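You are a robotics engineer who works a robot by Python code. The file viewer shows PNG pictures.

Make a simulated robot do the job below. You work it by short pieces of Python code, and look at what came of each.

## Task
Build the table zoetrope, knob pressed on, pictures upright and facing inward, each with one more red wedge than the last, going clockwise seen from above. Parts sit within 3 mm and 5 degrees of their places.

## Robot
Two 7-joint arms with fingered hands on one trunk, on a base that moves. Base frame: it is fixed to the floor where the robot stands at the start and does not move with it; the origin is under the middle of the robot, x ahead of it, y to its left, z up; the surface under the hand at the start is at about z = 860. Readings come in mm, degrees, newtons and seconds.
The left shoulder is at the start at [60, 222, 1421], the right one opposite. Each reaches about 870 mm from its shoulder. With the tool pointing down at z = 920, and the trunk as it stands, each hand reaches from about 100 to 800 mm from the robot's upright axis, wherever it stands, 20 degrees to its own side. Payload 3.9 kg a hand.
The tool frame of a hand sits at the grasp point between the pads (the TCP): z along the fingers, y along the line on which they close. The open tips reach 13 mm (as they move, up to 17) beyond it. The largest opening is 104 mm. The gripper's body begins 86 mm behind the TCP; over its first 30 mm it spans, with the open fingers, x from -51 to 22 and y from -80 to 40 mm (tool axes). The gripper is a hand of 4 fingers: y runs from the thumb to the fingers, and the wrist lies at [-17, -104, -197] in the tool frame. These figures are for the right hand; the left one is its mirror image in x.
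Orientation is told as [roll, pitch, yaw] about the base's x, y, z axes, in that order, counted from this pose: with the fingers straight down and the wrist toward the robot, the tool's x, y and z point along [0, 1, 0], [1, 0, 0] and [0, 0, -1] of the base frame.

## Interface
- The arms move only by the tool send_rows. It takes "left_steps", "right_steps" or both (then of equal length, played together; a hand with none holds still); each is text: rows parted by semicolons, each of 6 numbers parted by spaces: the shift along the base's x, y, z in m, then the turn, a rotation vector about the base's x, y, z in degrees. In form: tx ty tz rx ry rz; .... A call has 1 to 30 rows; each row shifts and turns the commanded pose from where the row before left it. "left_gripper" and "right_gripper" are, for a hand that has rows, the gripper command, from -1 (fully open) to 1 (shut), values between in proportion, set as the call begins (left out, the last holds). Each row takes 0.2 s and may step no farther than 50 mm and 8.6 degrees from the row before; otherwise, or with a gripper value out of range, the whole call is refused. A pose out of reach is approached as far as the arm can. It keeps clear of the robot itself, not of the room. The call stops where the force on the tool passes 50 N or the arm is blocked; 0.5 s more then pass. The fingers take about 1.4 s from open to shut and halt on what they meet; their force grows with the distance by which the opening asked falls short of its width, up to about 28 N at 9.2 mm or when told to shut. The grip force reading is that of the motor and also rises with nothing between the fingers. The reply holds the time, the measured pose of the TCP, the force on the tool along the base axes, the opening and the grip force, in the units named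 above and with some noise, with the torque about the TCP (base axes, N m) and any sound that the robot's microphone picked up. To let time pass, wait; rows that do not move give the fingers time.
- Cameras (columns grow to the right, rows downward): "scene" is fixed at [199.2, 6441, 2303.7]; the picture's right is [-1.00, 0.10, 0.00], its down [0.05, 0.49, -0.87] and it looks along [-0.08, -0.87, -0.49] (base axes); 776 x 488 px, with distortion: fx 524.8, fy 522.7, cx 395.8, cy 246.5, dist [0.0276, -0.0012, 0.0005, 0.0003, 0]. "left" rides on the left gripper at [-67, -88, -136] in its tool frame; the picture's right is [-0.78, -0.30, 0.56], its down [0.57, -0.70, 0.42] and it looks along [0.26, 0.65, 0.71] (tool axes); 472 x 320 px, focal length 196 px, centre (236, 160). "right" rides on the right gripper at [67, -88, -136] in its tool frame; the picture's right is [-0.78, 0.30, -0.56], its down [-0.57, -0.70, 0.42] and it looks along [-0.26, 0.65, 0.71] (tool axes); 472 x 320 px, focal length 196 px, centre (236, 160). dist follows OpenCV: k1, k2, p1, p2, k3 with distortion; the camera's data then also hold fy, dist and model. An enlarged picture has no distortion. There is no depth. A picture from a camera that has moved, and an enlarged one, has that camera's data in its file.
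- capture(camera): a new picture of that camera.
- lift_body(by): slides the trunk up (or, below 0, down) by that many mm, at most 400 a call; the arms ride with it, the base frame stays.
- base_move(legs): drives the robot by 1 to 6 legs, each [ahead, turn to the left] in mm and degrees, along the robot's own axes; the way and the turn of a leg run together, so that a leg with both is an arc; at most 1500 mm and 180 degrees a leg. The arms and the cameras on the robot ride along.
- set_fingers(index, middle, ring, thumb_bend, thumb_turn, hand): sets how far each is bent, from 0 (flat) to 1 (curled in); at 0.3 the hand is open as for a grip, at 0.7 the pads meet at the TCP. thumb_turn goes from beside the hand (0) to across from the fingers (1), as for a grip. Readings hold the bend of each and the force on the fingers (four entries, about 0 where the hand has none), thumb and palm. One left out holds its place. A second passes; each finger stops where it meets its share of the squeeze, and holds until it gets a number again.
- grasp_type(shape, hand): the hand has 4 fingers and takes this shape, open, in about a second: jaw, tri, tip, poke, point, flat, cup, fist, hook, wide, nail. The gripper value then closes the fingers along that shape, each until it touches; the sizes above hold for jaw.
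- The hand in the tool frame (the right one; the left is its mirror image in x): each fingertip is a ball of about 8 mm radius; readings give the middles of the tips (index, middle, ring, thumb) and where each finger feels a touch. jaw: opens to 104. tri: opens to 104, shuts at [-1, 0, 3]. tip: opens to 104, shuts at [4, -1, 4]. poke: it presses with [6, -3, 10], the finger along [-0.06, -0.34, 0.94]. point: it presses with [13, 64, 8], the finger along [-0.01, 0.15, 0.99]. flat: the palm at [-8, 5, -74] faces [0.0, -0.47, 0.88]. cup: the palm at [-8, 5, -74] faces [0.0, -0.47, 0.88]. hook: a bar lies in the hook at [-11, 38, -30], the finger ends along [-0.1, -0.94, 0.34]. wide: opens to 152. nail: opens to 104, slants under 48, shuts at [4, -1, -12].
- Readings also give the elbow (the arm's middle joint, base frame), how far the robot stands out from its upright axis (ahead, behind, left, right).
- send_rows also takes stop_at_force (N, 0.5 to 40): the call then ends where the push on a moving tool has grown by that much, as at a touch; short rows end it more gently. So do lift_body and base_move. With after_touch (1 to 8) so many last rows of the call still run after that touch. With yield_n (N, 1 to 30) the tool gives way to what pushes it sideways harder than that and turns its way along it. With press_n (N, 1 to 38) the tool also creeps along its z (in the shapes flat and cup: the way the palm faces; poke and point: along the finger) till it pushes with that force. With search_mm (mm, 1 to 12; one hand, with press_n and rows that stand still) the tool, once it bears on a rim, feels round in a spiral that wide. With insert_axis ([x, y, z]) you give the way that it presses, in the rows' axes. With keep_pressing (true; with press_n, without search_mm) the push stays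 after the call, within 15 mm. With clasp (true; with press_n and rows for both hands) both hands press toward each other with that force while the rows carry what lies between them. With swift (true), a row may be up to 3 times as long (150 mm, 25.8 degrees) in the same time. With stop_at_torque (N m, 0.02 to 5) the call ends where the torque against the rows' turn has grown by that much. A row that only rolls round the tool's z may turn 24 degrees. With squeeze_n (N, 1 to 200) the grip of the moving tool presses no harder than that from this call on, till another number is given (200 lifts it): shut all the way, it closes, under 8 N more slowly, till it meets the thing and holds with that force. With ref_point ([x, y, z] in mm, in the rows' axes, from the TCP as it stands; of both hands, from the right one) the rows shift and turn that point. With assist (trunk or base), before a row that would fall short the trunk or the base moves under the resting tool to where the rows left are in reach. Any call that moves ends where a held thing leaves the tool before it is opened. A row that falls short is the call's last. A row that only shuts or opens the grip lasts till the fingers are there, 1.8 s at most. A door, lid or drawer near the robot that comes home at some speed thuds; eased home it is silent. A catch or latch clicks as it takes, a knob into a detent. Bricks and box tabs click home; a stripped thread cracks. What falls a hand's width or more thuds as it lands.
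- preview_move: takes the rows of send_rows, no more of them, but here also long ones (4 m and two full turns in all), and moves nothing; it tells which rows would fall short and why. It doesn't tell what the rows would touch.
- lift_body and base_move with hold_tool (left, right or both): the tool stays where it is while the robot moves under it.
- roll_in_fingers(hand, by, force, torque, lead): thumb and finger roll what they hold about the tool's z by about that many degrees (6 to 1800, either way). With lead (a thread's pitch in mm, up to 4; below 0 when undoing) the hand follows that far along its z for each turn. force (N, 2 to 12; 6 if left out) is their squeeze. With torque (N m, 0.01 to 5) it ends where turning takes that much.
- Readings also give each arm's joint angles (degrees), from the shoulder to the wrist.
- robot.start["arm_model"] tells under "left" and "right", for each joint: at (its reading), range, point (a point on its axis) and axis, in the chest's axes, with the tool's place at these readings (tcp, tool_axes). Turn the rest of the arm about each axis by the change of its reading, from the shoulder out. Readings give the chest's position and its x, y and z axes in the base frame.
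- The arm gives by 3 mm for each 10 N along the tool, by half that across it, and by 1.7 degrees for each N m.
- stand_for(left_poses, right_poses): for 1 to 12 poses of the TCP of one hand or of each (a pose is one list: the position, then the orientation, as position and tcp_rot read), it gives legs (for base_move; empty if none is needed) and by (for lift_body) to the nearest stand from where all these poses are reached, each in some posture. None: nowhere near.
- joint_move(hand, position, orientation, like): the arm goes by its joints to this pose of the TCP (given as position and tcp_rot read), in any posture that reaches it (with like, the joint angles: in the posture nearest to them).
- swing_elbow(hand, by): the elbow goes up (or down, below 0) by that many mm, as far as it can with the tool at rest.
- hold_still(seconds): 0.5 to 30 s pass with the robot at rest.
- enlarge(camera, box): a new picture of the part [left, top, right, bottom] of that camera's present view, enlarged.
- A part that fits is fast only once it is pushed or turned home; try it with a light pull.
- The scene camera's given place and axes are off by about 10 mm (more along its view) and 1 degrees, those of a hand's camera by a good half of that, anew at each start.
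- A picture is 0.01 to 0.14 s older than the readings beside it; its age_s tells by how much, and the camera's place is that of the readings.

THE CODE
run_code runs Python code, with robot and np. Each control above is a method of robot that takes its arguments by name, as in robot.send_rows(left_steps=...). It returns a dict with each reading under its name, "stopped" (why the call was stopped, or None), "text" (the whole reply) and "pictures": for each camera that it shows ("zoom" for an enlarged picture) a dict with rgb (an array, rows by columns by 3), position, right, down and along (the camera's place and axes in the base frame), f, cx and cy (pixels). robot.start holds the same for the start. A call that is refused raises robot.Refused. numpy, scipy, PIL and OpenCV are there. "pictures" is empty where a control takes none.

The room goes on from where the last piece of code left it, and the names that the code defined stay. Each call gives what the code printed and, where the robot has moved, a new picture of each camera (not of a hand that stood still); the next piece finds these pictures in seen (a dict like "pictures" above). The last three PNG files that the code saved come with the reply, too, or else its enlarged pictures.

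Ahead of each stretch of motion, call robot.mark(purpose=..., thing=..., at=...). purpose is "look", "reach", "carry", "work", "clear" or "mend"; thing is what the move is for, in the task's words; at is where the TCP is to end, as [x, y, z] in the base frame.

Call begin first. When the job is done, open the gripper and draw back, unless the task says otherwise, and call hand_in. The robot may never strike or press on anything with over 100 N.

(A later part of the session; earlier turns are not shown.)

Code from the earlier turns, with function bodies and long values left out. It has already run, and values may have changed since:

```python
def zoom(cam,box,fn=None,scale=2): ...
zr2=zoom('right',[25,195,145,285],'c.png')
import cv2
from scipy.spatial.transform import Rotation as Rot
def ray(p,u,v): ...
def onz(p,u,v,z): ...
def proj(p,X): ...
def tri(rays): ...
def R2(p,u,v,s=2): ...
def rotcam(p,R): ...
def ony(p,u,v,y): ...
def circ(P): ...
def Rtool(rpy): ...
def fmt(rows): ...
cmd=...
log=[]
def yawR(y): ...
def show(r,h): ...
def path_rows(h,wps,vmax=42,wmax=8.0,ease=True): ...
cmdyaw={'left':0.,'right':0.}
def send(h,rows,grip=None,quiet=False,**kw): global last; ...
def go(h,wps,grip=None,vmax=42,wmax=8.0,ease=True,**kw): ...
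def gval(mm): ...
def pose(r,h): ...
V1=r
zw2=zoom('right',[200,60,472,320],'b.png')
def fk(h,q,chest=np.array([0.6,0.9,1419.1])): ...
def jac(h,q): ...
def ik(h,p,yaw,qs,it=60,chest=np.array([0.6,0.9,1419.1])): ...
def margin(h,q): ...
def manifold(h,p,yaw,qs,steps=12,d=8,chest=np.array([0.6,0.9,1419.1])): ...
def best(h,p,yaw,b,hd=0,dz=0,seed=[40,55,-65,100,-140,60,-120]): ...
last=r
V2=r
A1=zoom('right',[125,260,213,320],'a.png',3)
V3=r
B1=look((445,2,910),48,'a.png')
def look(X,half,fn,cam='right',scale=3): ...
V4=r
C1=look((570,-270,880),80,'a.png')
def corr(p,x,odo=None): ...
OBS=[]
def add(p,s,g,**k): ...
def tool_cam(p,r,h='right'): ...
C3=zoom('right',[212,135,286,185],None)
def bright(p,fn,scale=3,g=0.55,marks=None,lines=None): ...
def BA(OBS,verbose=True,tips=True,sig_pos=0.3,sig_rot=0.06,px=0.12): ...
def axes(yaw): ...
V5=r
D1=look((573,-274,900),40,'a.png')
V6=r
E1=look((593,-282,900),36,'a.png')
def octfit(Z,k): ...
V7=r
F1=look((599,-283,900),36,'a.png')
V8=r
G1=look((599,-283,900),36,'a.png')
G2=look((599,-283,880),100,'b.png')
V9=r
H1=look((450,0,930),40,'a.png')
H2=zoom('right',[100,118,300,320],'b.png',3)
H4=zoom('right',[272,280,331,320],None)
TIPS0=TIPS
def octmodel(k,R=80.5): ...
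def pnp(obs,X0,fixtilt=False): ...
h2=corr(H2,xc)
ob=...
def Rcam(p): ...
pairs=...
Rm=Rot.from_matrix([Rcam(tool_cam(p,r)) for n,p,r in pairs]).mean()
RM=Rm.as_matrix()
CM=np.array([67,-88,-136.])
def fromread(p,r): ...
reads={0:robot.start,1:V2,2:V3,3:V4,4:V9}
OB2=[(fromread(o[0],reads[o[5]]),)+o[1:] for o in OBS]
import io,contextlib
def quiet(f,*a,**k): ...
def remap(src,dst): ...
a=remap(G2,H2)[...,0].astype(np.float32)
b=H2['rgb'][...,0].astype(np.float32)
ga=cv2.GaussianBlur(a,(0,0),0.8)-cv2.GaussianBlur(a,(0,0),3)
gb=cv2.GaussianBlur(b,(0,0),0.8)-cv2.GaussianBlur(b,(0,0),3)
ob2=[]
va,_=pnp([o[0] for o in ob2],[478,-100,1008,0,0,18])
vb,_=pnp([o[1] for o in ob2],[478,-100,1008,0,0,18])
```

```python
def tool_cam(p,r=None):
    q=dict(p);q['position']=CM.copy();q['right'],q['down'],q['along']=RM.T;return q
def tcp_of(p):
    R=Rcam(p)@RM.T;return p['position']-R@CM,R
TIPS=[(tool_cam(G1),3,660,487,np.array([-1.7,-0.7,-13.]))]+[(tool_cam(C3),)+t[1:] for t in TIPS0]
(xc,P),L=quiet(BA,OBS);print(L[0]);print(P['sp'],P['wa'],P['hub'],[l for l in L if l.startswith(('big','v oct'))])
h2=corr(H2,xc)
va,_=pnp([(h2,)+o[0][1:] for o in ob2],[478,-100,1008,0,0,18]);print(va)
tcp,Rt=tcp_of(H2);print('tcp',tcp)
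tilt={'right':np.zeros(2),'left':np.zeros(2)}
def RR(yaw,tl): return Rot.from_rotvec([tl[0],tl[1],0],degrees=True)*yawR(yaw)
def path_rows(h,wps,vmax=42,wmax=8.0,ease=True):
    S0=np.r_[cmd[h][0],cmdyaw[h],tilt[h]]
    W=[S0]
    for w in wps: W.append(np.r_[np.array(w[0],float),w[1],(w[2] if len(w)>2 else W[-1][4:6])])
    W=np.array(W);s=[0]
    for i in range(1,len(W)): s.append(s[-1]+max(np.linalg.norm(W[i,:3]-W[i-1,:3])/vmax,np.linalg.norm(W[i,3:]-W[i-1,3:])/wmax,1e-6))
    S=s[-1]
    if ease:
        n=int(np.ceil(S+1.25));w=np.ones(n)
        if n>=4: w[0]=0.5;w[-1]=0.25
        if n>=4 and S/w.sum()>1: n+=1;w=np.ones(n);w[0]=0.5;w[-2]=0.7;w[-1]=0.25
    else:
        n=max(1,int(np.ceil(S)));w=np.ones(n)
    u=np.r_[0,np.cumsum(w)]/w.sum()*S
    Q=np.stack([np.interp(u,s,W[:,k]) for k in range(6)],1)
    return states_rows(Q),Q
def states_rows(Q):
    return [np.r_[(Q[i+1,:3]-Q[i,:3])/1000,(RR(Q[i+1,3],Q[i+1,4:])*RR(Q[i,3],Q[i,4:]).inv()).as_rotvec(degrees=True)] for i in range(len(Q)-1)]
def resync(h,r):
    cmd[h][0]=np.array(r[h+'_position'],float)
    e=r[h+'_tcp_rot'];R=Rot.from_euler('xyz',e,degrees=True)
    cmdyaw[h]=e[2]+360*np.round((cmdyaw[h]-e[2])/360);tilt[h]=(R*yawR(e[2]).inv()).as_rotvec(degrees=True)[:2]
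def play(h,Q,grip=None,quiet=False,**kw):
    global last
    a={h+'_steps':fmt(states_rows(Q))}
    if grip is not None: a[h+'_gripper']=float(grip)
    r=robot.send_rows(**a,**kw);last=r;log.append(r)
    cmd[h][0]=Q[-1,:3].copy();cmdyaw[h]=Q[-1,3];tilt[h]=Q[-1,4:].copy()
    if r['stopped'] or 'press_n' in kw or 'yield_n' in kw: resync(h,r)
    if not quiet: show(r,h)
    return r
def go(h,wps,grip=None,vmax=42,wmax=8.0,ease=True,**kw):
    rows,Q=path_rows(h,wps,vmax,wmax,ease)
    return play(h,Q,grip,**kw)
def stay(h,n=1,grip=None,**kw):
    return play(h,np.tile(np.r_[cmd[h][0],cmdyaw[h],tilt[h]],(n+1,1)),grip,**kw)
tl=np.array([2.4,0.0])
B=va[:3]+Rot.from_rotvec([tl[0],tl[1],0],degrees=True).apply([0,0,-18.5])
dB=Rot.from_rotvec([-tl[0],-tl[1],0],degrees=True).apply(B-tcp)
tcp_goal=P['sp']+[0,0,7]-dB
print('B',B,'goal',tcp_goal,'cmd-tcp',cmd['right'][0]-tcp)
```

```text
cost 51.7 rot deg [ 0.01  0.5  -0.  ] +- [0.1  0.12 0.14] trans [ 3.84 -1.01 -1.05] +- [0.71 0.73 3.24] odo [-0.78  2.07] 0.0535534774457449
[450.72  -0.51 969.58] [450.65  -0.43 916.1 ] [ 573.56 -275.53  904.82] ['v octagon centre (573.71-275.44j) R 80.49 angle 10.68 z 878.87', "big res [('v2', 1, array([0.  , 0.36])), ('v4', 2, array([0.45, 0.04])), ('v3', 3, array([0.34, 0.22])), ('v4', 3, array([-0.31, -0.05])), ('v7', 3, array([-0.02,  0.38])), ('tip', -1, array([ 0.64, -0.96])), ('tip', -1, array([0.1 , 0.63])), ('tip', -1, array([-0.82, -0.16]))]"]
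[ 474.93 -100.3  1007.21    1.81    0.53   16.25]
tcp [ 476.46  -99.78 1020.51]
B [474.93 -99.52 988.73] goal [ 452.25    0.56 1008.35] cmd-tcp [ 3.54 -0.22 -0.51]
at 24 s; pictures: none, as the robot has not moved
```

```python
off=np.array([3.3,0.2,-0.3])
g=tcp_goal+off
r=go('right',[(g+[3,-12,8],-21,(-2.2,0)),(g,-21,(-2.4,0))],vmax=25); V10=r
I1=zoom('right',[100,118,300,320],'a.png',3)
I2=look((486,135,911),45,'b.png')
zsx4=zoom('scene',[311,76,333,90],'c.png')
print(tcp_of(I1)[0],tcp_goal)
print([proj(corr(I2,xc),P[k])*3 for k in('r1','r2')])
```

```text
t 26.1 stopped None
  position [455.1, -0.8, 1009.8]
  tcp_rot [-2.1, -0.8, -21.0]
  force [0.1, 0.1, -2.2]
  ft_torque [0.01, 0.01, 0.02]
  opening 18.2
  grip_force 20.4
  finger forces [8.1, 10.3, 0.0, 0.1, 17.8, 0.0]
  fingertips [[7.3, 13.8, 4.3], [-11.4, 16.0, 4.0], [-30.2, -5.7, -63.8], [0.9, -19.1, 2.1]]
  joint angles [13.7, 63.7, -41.6, 127.8, -163.9, 79.5, -100.7]
  elbow [172.1, -258.5, 1282.9]
  ["right joints allow a turn about the tool's z of: [330.0, -60.0]", 'stops so far: 1']
[ 454.64   -0.12 1009.37] [ 452.25    0.56 1008.35]
[array([[728.88, 296.52]]), array([[487.23, 661.23]])]
at 26 s; pictures: scene, right, a.png, b.png, c.png
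```

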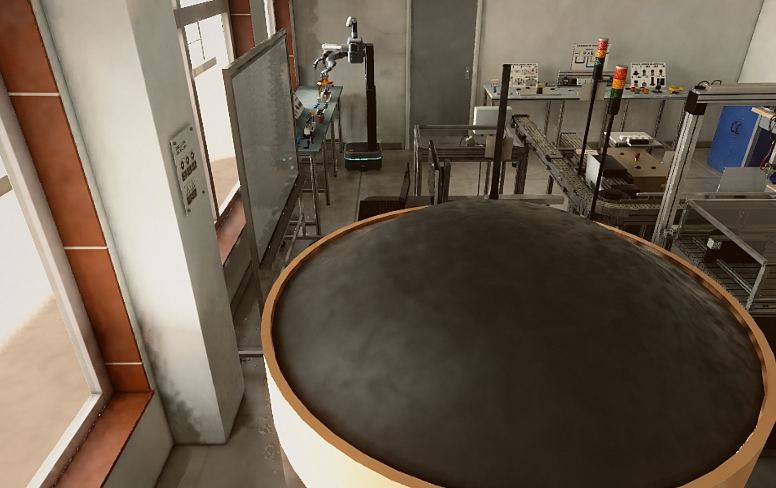

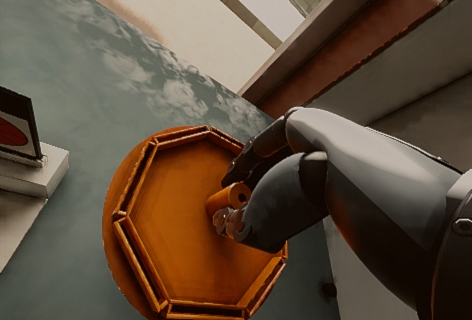

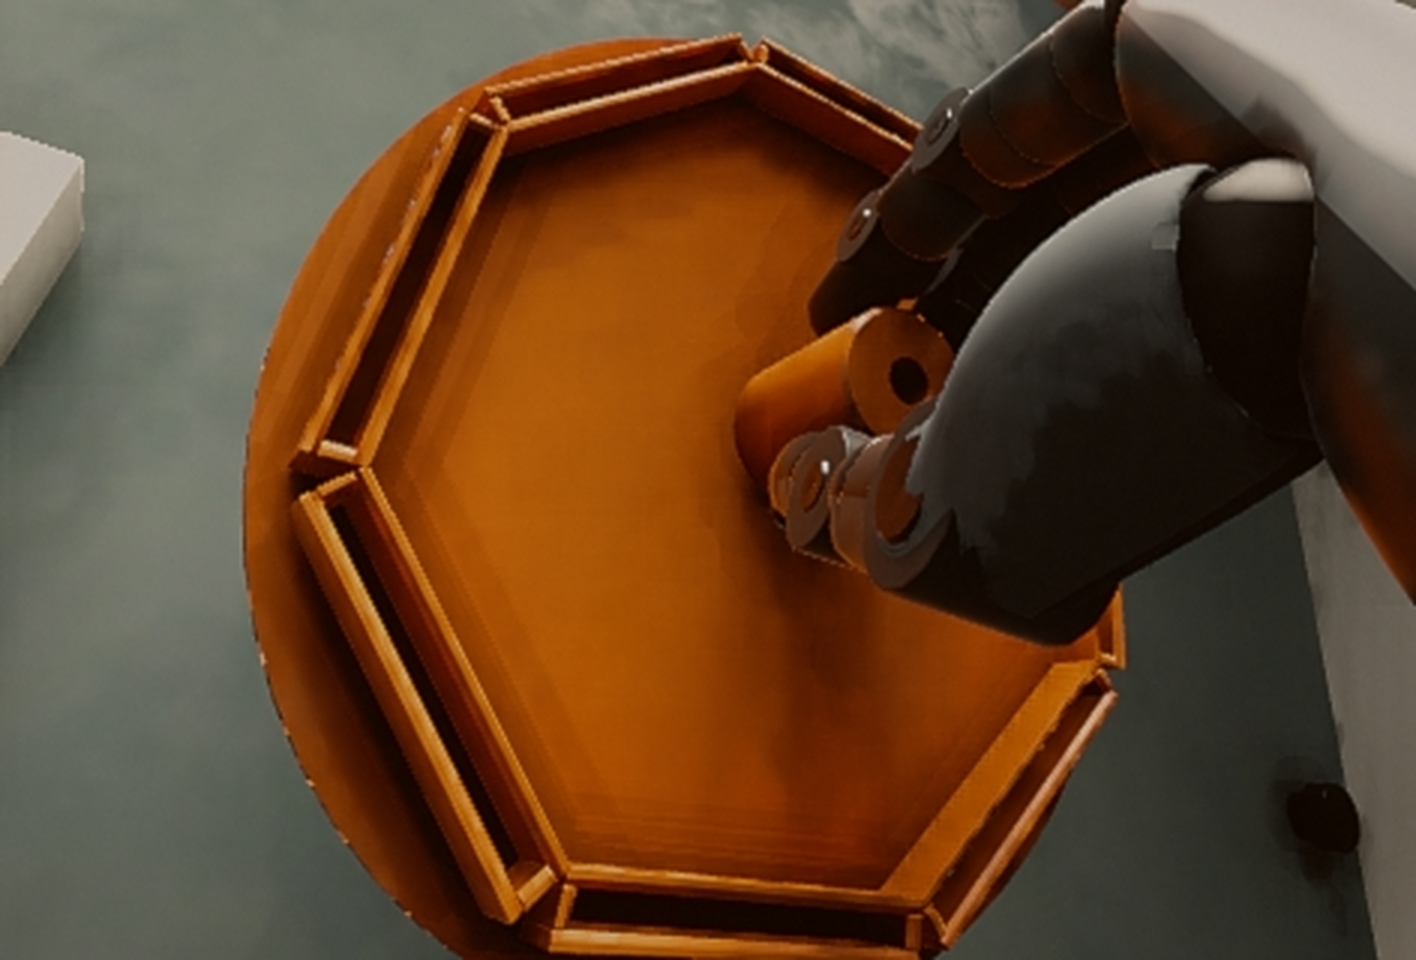

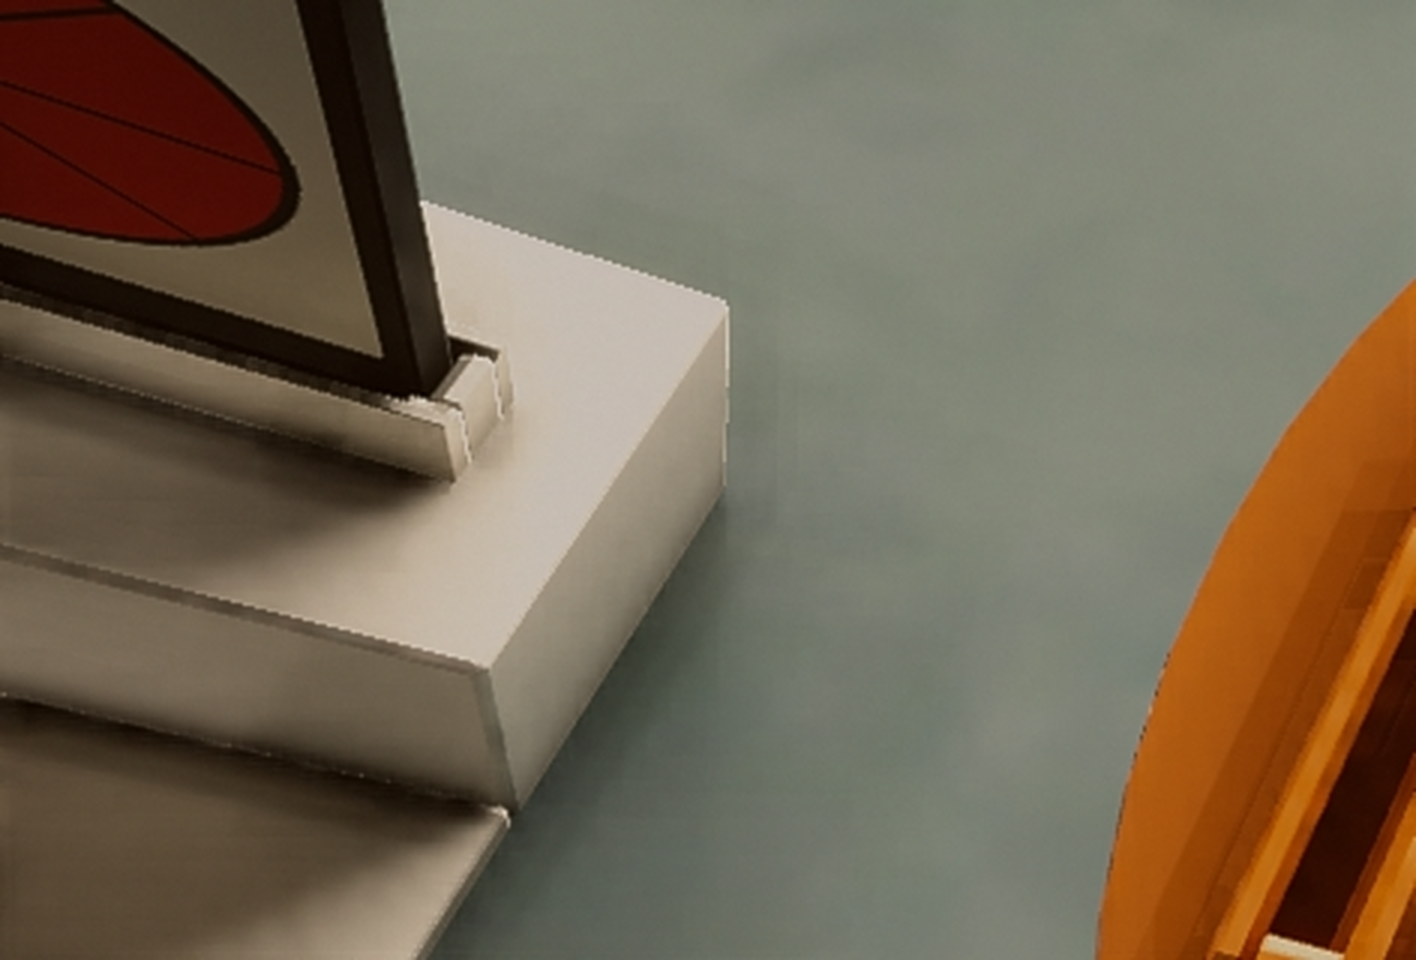

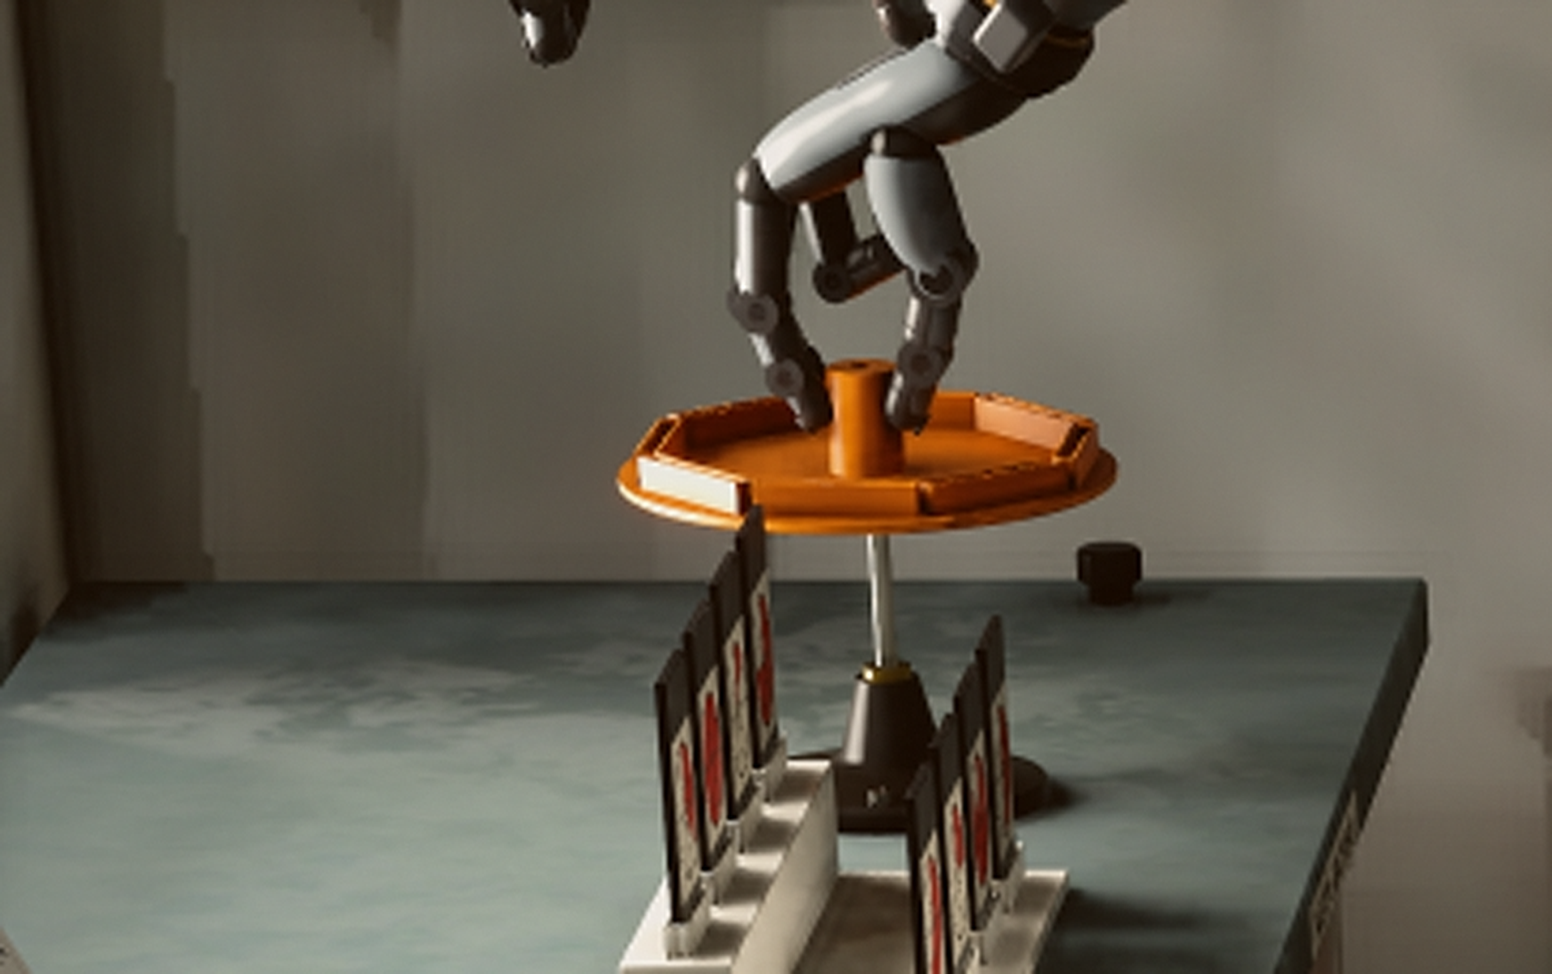

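```python
Bb=np.array([39.0,214.5]);HD=-1.37
def postures(p,yaw,seed,h='right',steps=10,d=12):
    Rb=yawR(HD).as_matrix();pl=Rb.T@(np.array(p,float)-np.r_[Bb,0])
    for q in manifold(h,pl,yaw-HD,seed,steps=steps,d=d):
        if margin(h,q).min()>-6 and np.linalg.norm(fk(h,q)[0]-pl)<1:
            print('   ',q.round(0),'elbow',(Rb@fk(h,q)[2][3]+np.r_[Bb,0]).round(0),'margin',margin(h,q).min().round(0),'j',margin(h,q).argmin()+1)
qn=V10['right_joint angles']
for z in(1008,948):
    print(z);postures((452,0,z),-21,qn,steps=14)
print(robot.preview_move(right_steps='-0.0027 0.0006 0 0 0 0; 0 0 -0.02 0 0 0; 0 0 -0.02 0 0 0; 0 0 -0.022 0 0 0')['text'])
```

```text
1008
    [  -0.   55.  -28.  128. -167.   78. -111.] elbow [ 125. -240. 1243.] margin -3.0 j 5
    [   6.   61.  -34.  128. -165.   77. -105.] elbow [ 147. -253. 1266.] margin -1.0 j 5
    [  12.   65.  -41.  128. -163.   77. -100.] elbow [ 168. -262. 1288.] margin 1.0 j 5
    [  19.   68.  -48.  128. -161.   76.  -95.] elbow [ 188. -266. 1309.] margin 3.0 j 5
    [  26.   71.  -56.  128. -159.   75.  -90.] elbow [ 207. -268. 1329.] margin 5.0 j 5
    [  34.   72.  -64.  128. -158.   74.  -85.] elbow [ 224. -268. 1347.] margin 6.0 j 5
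    [  41.   73.  -72.  128. -157.   73.  -81.] elbow [ 240. -265. 1364.] margin 7.0 j 5
    [  49.   74.  -80.  127. -156.   72.  -77.] elbow [ 256. -260. 1381.] margin 8.0 j 5
    [  57.   73.  -88.  127. -155.   71.  -73.] elbow [ 271. -254. 1397.] margin 9.0 j 5
    [  64.   72.  -96.  127. -154.   70.  -69.] elbow [ 287. -246. 1414.] margin 10.0 j 5
    [  72.   70. -104.  127. -153.   68.  -65.] elbow [ 302. -235. 1431.] margin 11.0 j 5
    [  79.   68. -112.  126. -152.   67.  -60.] elbow [ 318. -221. 1448.] margin 12.0 j 5
    [  86.   64. -119.  126. -151.   65.  -55.] elbow [ 334. -204. 1465.] margin 13.0 j 5
    [  92.   60. -126.  125. -150.   63.  -49.] elbow [ 350. -182. 1483.] margin 14.0 j 5
    [  98.   54. -132.  125. -148.   61.  -43.] elbow [ 365. -156. 1500.] margin 15.0 j 3
    [ 103.   48. -137.  124. -147.   58.  -36.] elbow [ 378. -125. 1515.] margin 10.0 j 3
    [ 107.   42. -142.  124. -146.   56.  -29.] elbow [ 388.  -90. 1528.] margin 5.0 j 3
948
    [  17.   63.  -53.  120. -168.   71.  -93.] elbow [ 187. -253. 1281.] margin -4.0 j 5
    [  24.   65.  -61.  120. -167.   70.  -88.] elbow [ 208. -255. 1299.] margin -3.0 j 5
    [  32.   66.  -69.  120. -165.   70.  -83.] elbow [ 229. -254. 1316.] margin -1.0 j 5
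    [  39.   67.  -77.  119. -164.   69.  -78.] elbow [ 248. -251. 1332.] margin -0.0 j 5
    [  46.   67.  -85.  119. -163.   69.  -73.] elbow [ 267. -246. 1348.] margin 1.0 j 5
    [  54.   66.  -93.  119. -162.   68.  -69.] elbow [ 286. -238. 1364.] margin 2.0 j 5
    [  61.   64. -101.  118. -160.   67.  -64.] elbow [ 305. -227. 1380.] margin 4.0 j 5
    [  68.   62. -109.  118. -159.   66.  -58.] elbow [ 324. -214. 1397.] margin 5.0 j 5
    [  75.   59. -116.  117. -158.   65.  -53.] elbow [ 342. -196. 1413.] margin 6.0 j 5
    [  81.   54. -123.  117. -156.   63.  -47.] elbow [ 360. -175. 1428.] margin 8.0 j 5
    [  86.   49. -129.  116. -155.   62.  -41.] elbow [ 377. -149. 1443.] margin 9.0 j 5
    [  91.   44. -135.  116. -153.   60.  -34.] elbow [ 391. -119. 1457.] margin 11.0 j 5
    [  95.   37. -140.  115. -151.   58.  -27.] elbow [ 402.  -86. 1468.] margin 7.0 j 3
    [  99.   30. -145.  115. -150.   55.  -19.] elbow [ 409.  -49. 1477.] margin 2.0 j 3
every row is in reach
right fingertips at the last pose, as now bent (base frame): [[468.0, 3.0, 942.0], [463.0, -16.0, 943.0], [437.0, -23.0, 1011.0], [435.0, 8.0, 944.0]]
at 26 s; pictures: scene
```

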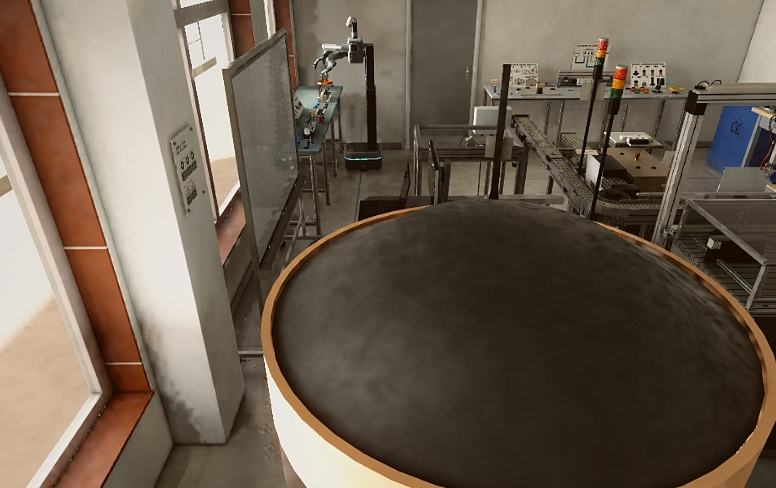

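```python
c=cmd['right'][0].copy()
r=go('right',[(c+[-2.7,0.6,-2],-21)],vmax=2,ease=False,quiet=True)
I3=look((486,135,911),45,None);print(tcp_of(I3)[0],tcp_goal,r['right_position'])
zsx5=zoom('scene',[311,76,333,90],'c.png')
```

```text
[ 452.34    0.81 1007.  ] [ 452.25    0.56 1008.35] [452.2, -0.9, 1006.8]
at 27 s; pictures: scene, c.png
```

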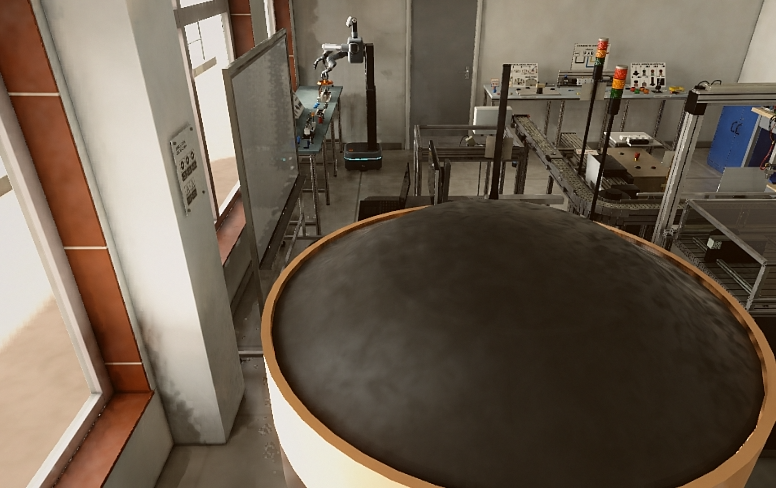

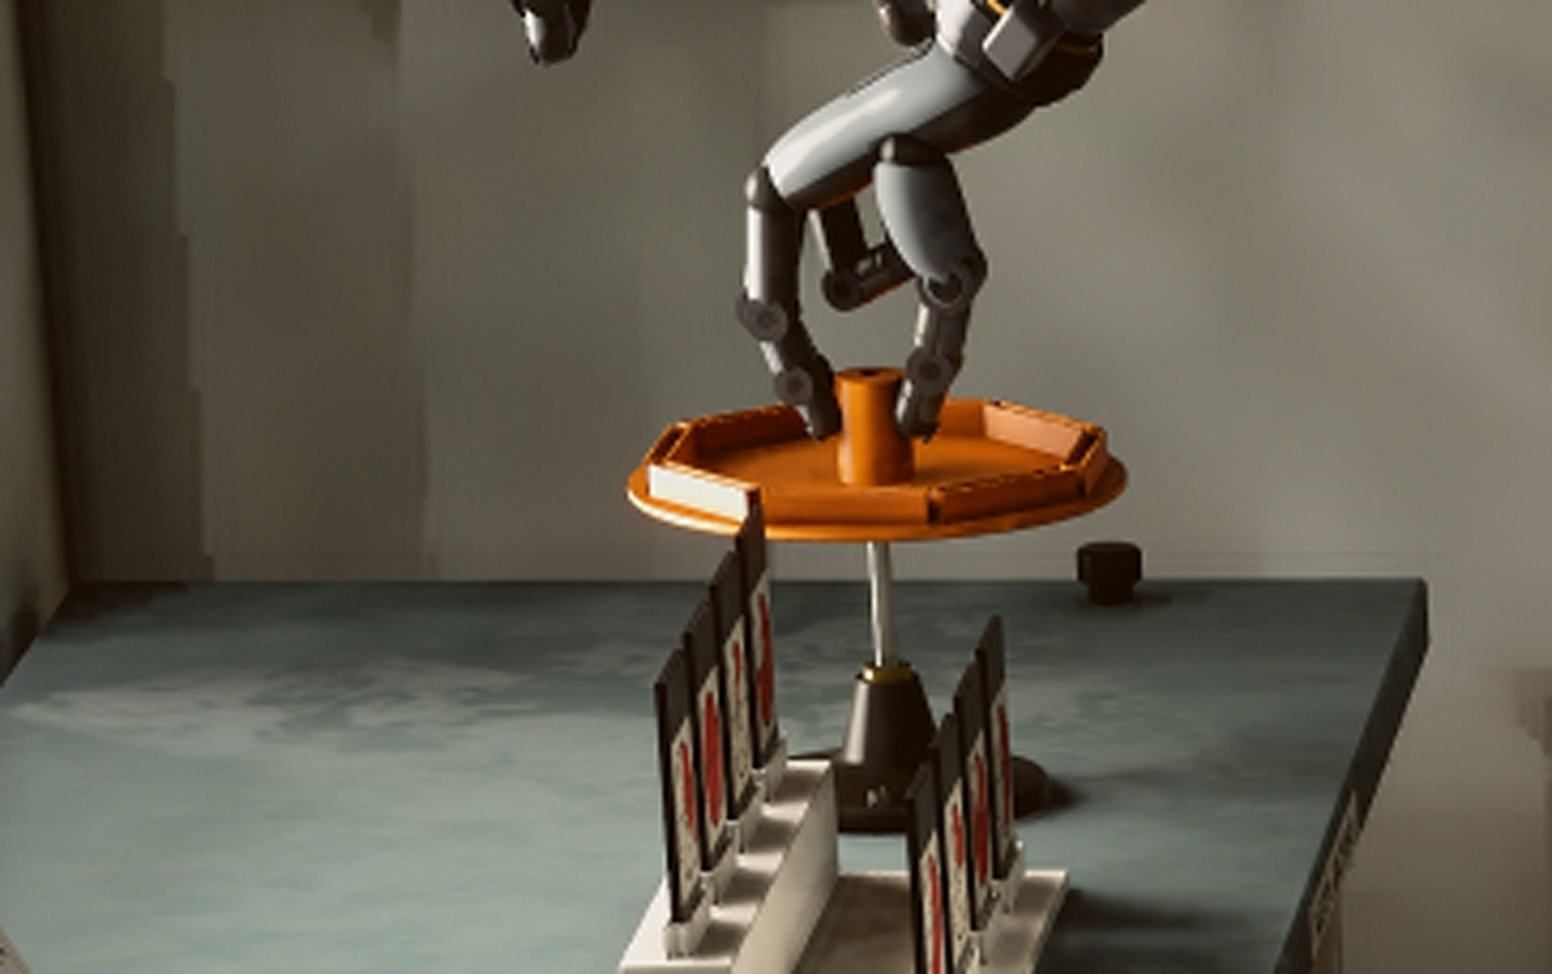

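```python
r=robot.lift_body(by=-62,stop_at_force=4);last=r;show(r,'right');print(r['chest position'])
zsx5=zoom('scene',[311,76,333,90],'c.png')
```

```text
t 31.5 stopped None
  position [451.7, -2.5, 944.1]
  tcp_rot [-1.9, -0.9, -20.8]
  force [2.4, -0.6, -0.5]
  ft_torque [0.02, 0.0, 0.02]
  opening 18.2
  grip_force 20.3
  finger forces [7.7, 12.3, 0.1, 0.0, 16.4, 0.0]
  fingertips [[7.3, 13.8, 4.3], [-11.5, 16.1, 3.1], [-30.2, -5.7, -63.8], [0.5, -18.8, 2.4]]
  joint angles [15.0, 64.6, -44.2, 127.6, -164.1, 78.8, -98.8]
  elbow [178.5, -260.3, 1228.8]
  ['stops so far: 1']
[40.0, 213.8, 1359.2]
at 31 s; pictures: scene, right, left, c.png
```

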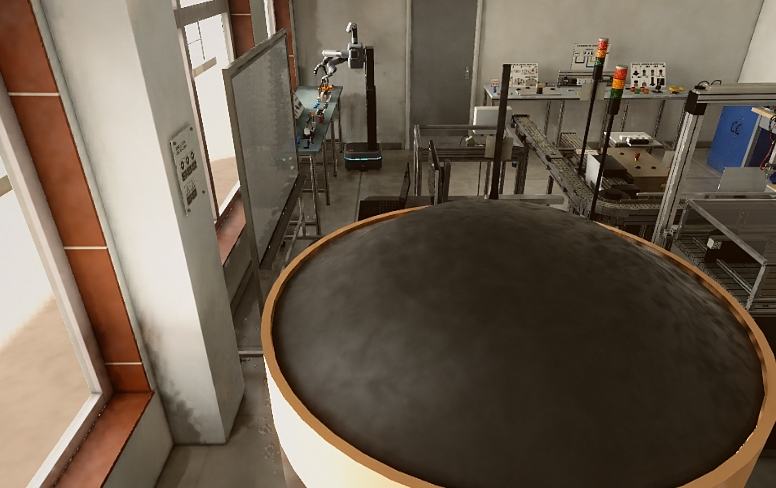

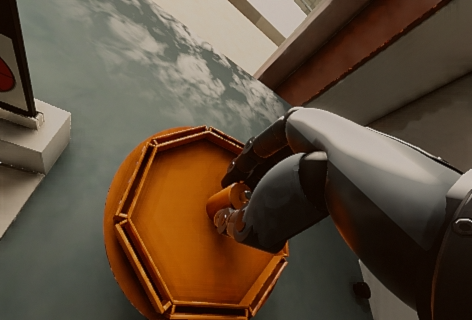

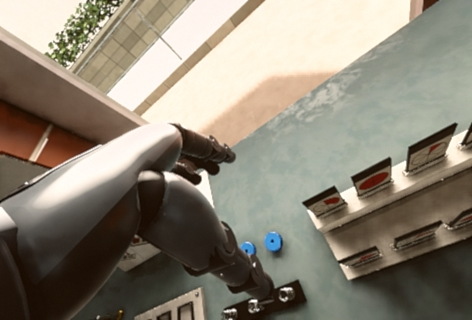

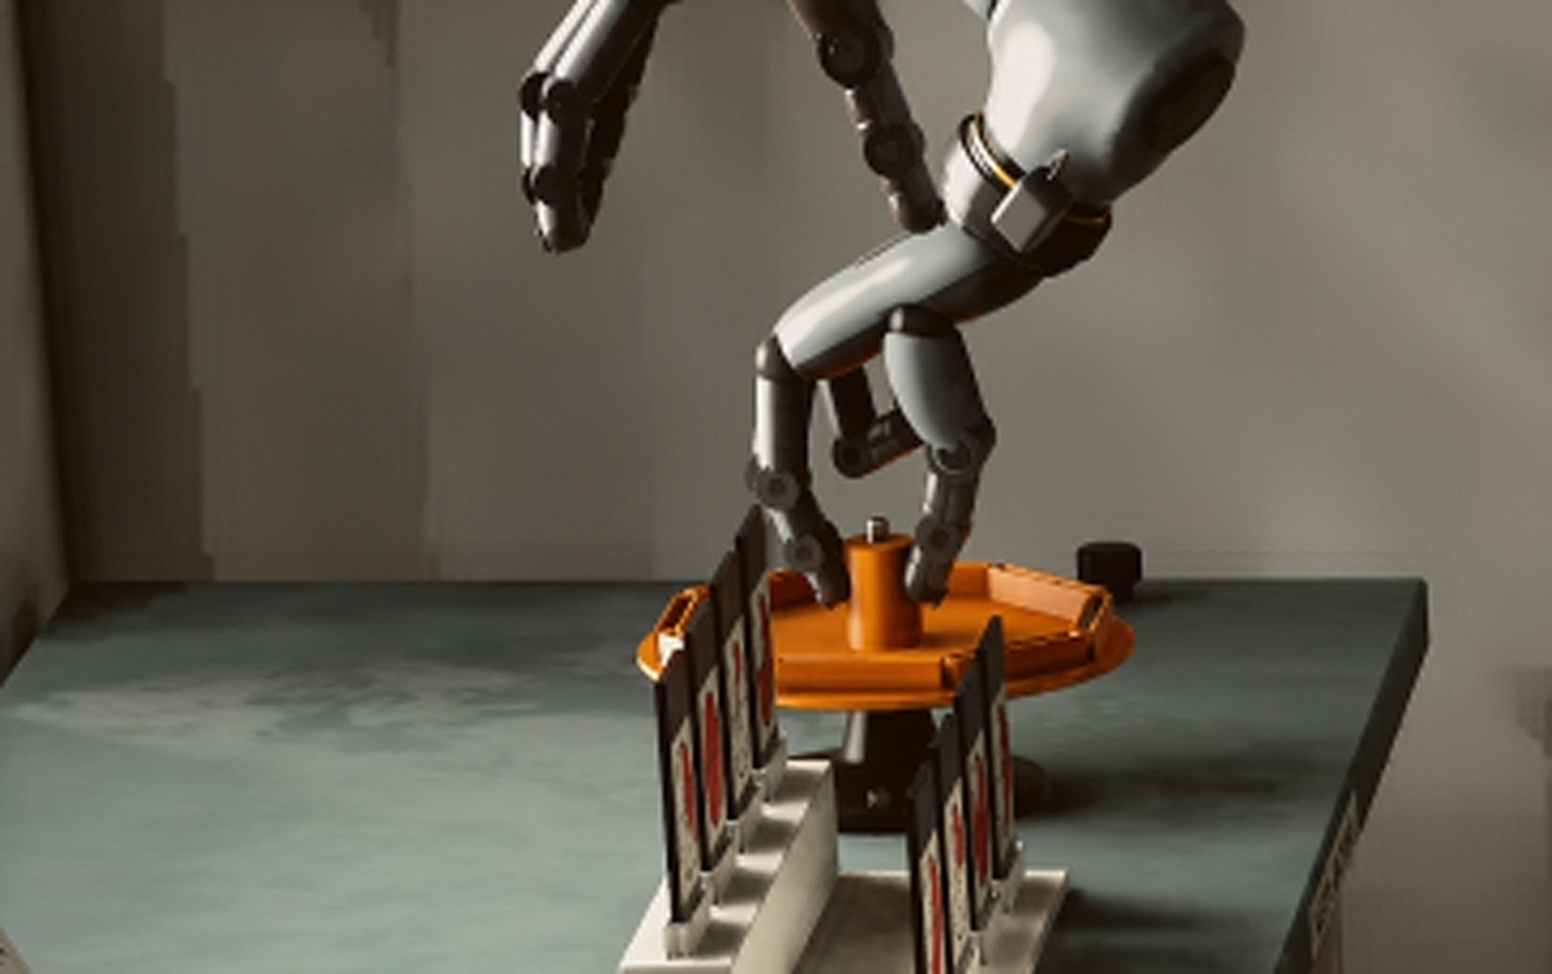

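```python
cmd['right'][0][2]-=62; cmd['left'][0][2]-=62
J1=zoom('right',[335,272,394,312],None);bright(J1,'a.png')
print(onz(corr(H4,xc),812/3,660/3,882))
robot.mark(purpose='clear',thing='drum',at=[445,-20,1000])
r=stay('right',1,grip=gval(52),quiet=True)
c=cmd['right'][0].copy()
r=go('right',[(c+[0,0,45],-21),(c+[-3,-12,56],-22,(0,0))],vmax=22);V11=r
J2=look((451,0,965),30,'b.png')
J3=look((451,0,935),95,'c.png')
print(tcp_of(J2)[0],cmd['right'][0])
```

```text
[ 372.93 -343.21  882.  ]
t 34.6 stopped None
  position [448.0, -12.0, 1000.4]
  tcp_rot [-0.1, 0.0, -21.9]
  force [0.1, -0.3, 0.2]
  ft_torque [0.04, -0.01, 0.01]
  opening 51.9
  grip_force 0.1
  finger forces [0.1, 0.1, 0.0, 0.1, 0.1, 0.0]
  fingertips [[10.0, 33.9, 3.9], [-11.0, 34.2, 4.2], [-29.7, -6.9, -53.9], [-0.1, -34.6, 2.9]]
  joint angles [15.5, 73.0, -36.9, 133.8, -152.9, 79.4, -98.0]
  elbow [174.0, -276.1, 1270.3]
  ["right joints allow a turn about the tool's z of: [300.0, -50.0]", 'stops so far: 1']
[ 447.67  -13.63 1000.92] [ 449.85  -10.64 1000.05]
at 35 s; pictures: scene, right, a.png, b.png, c.png
```

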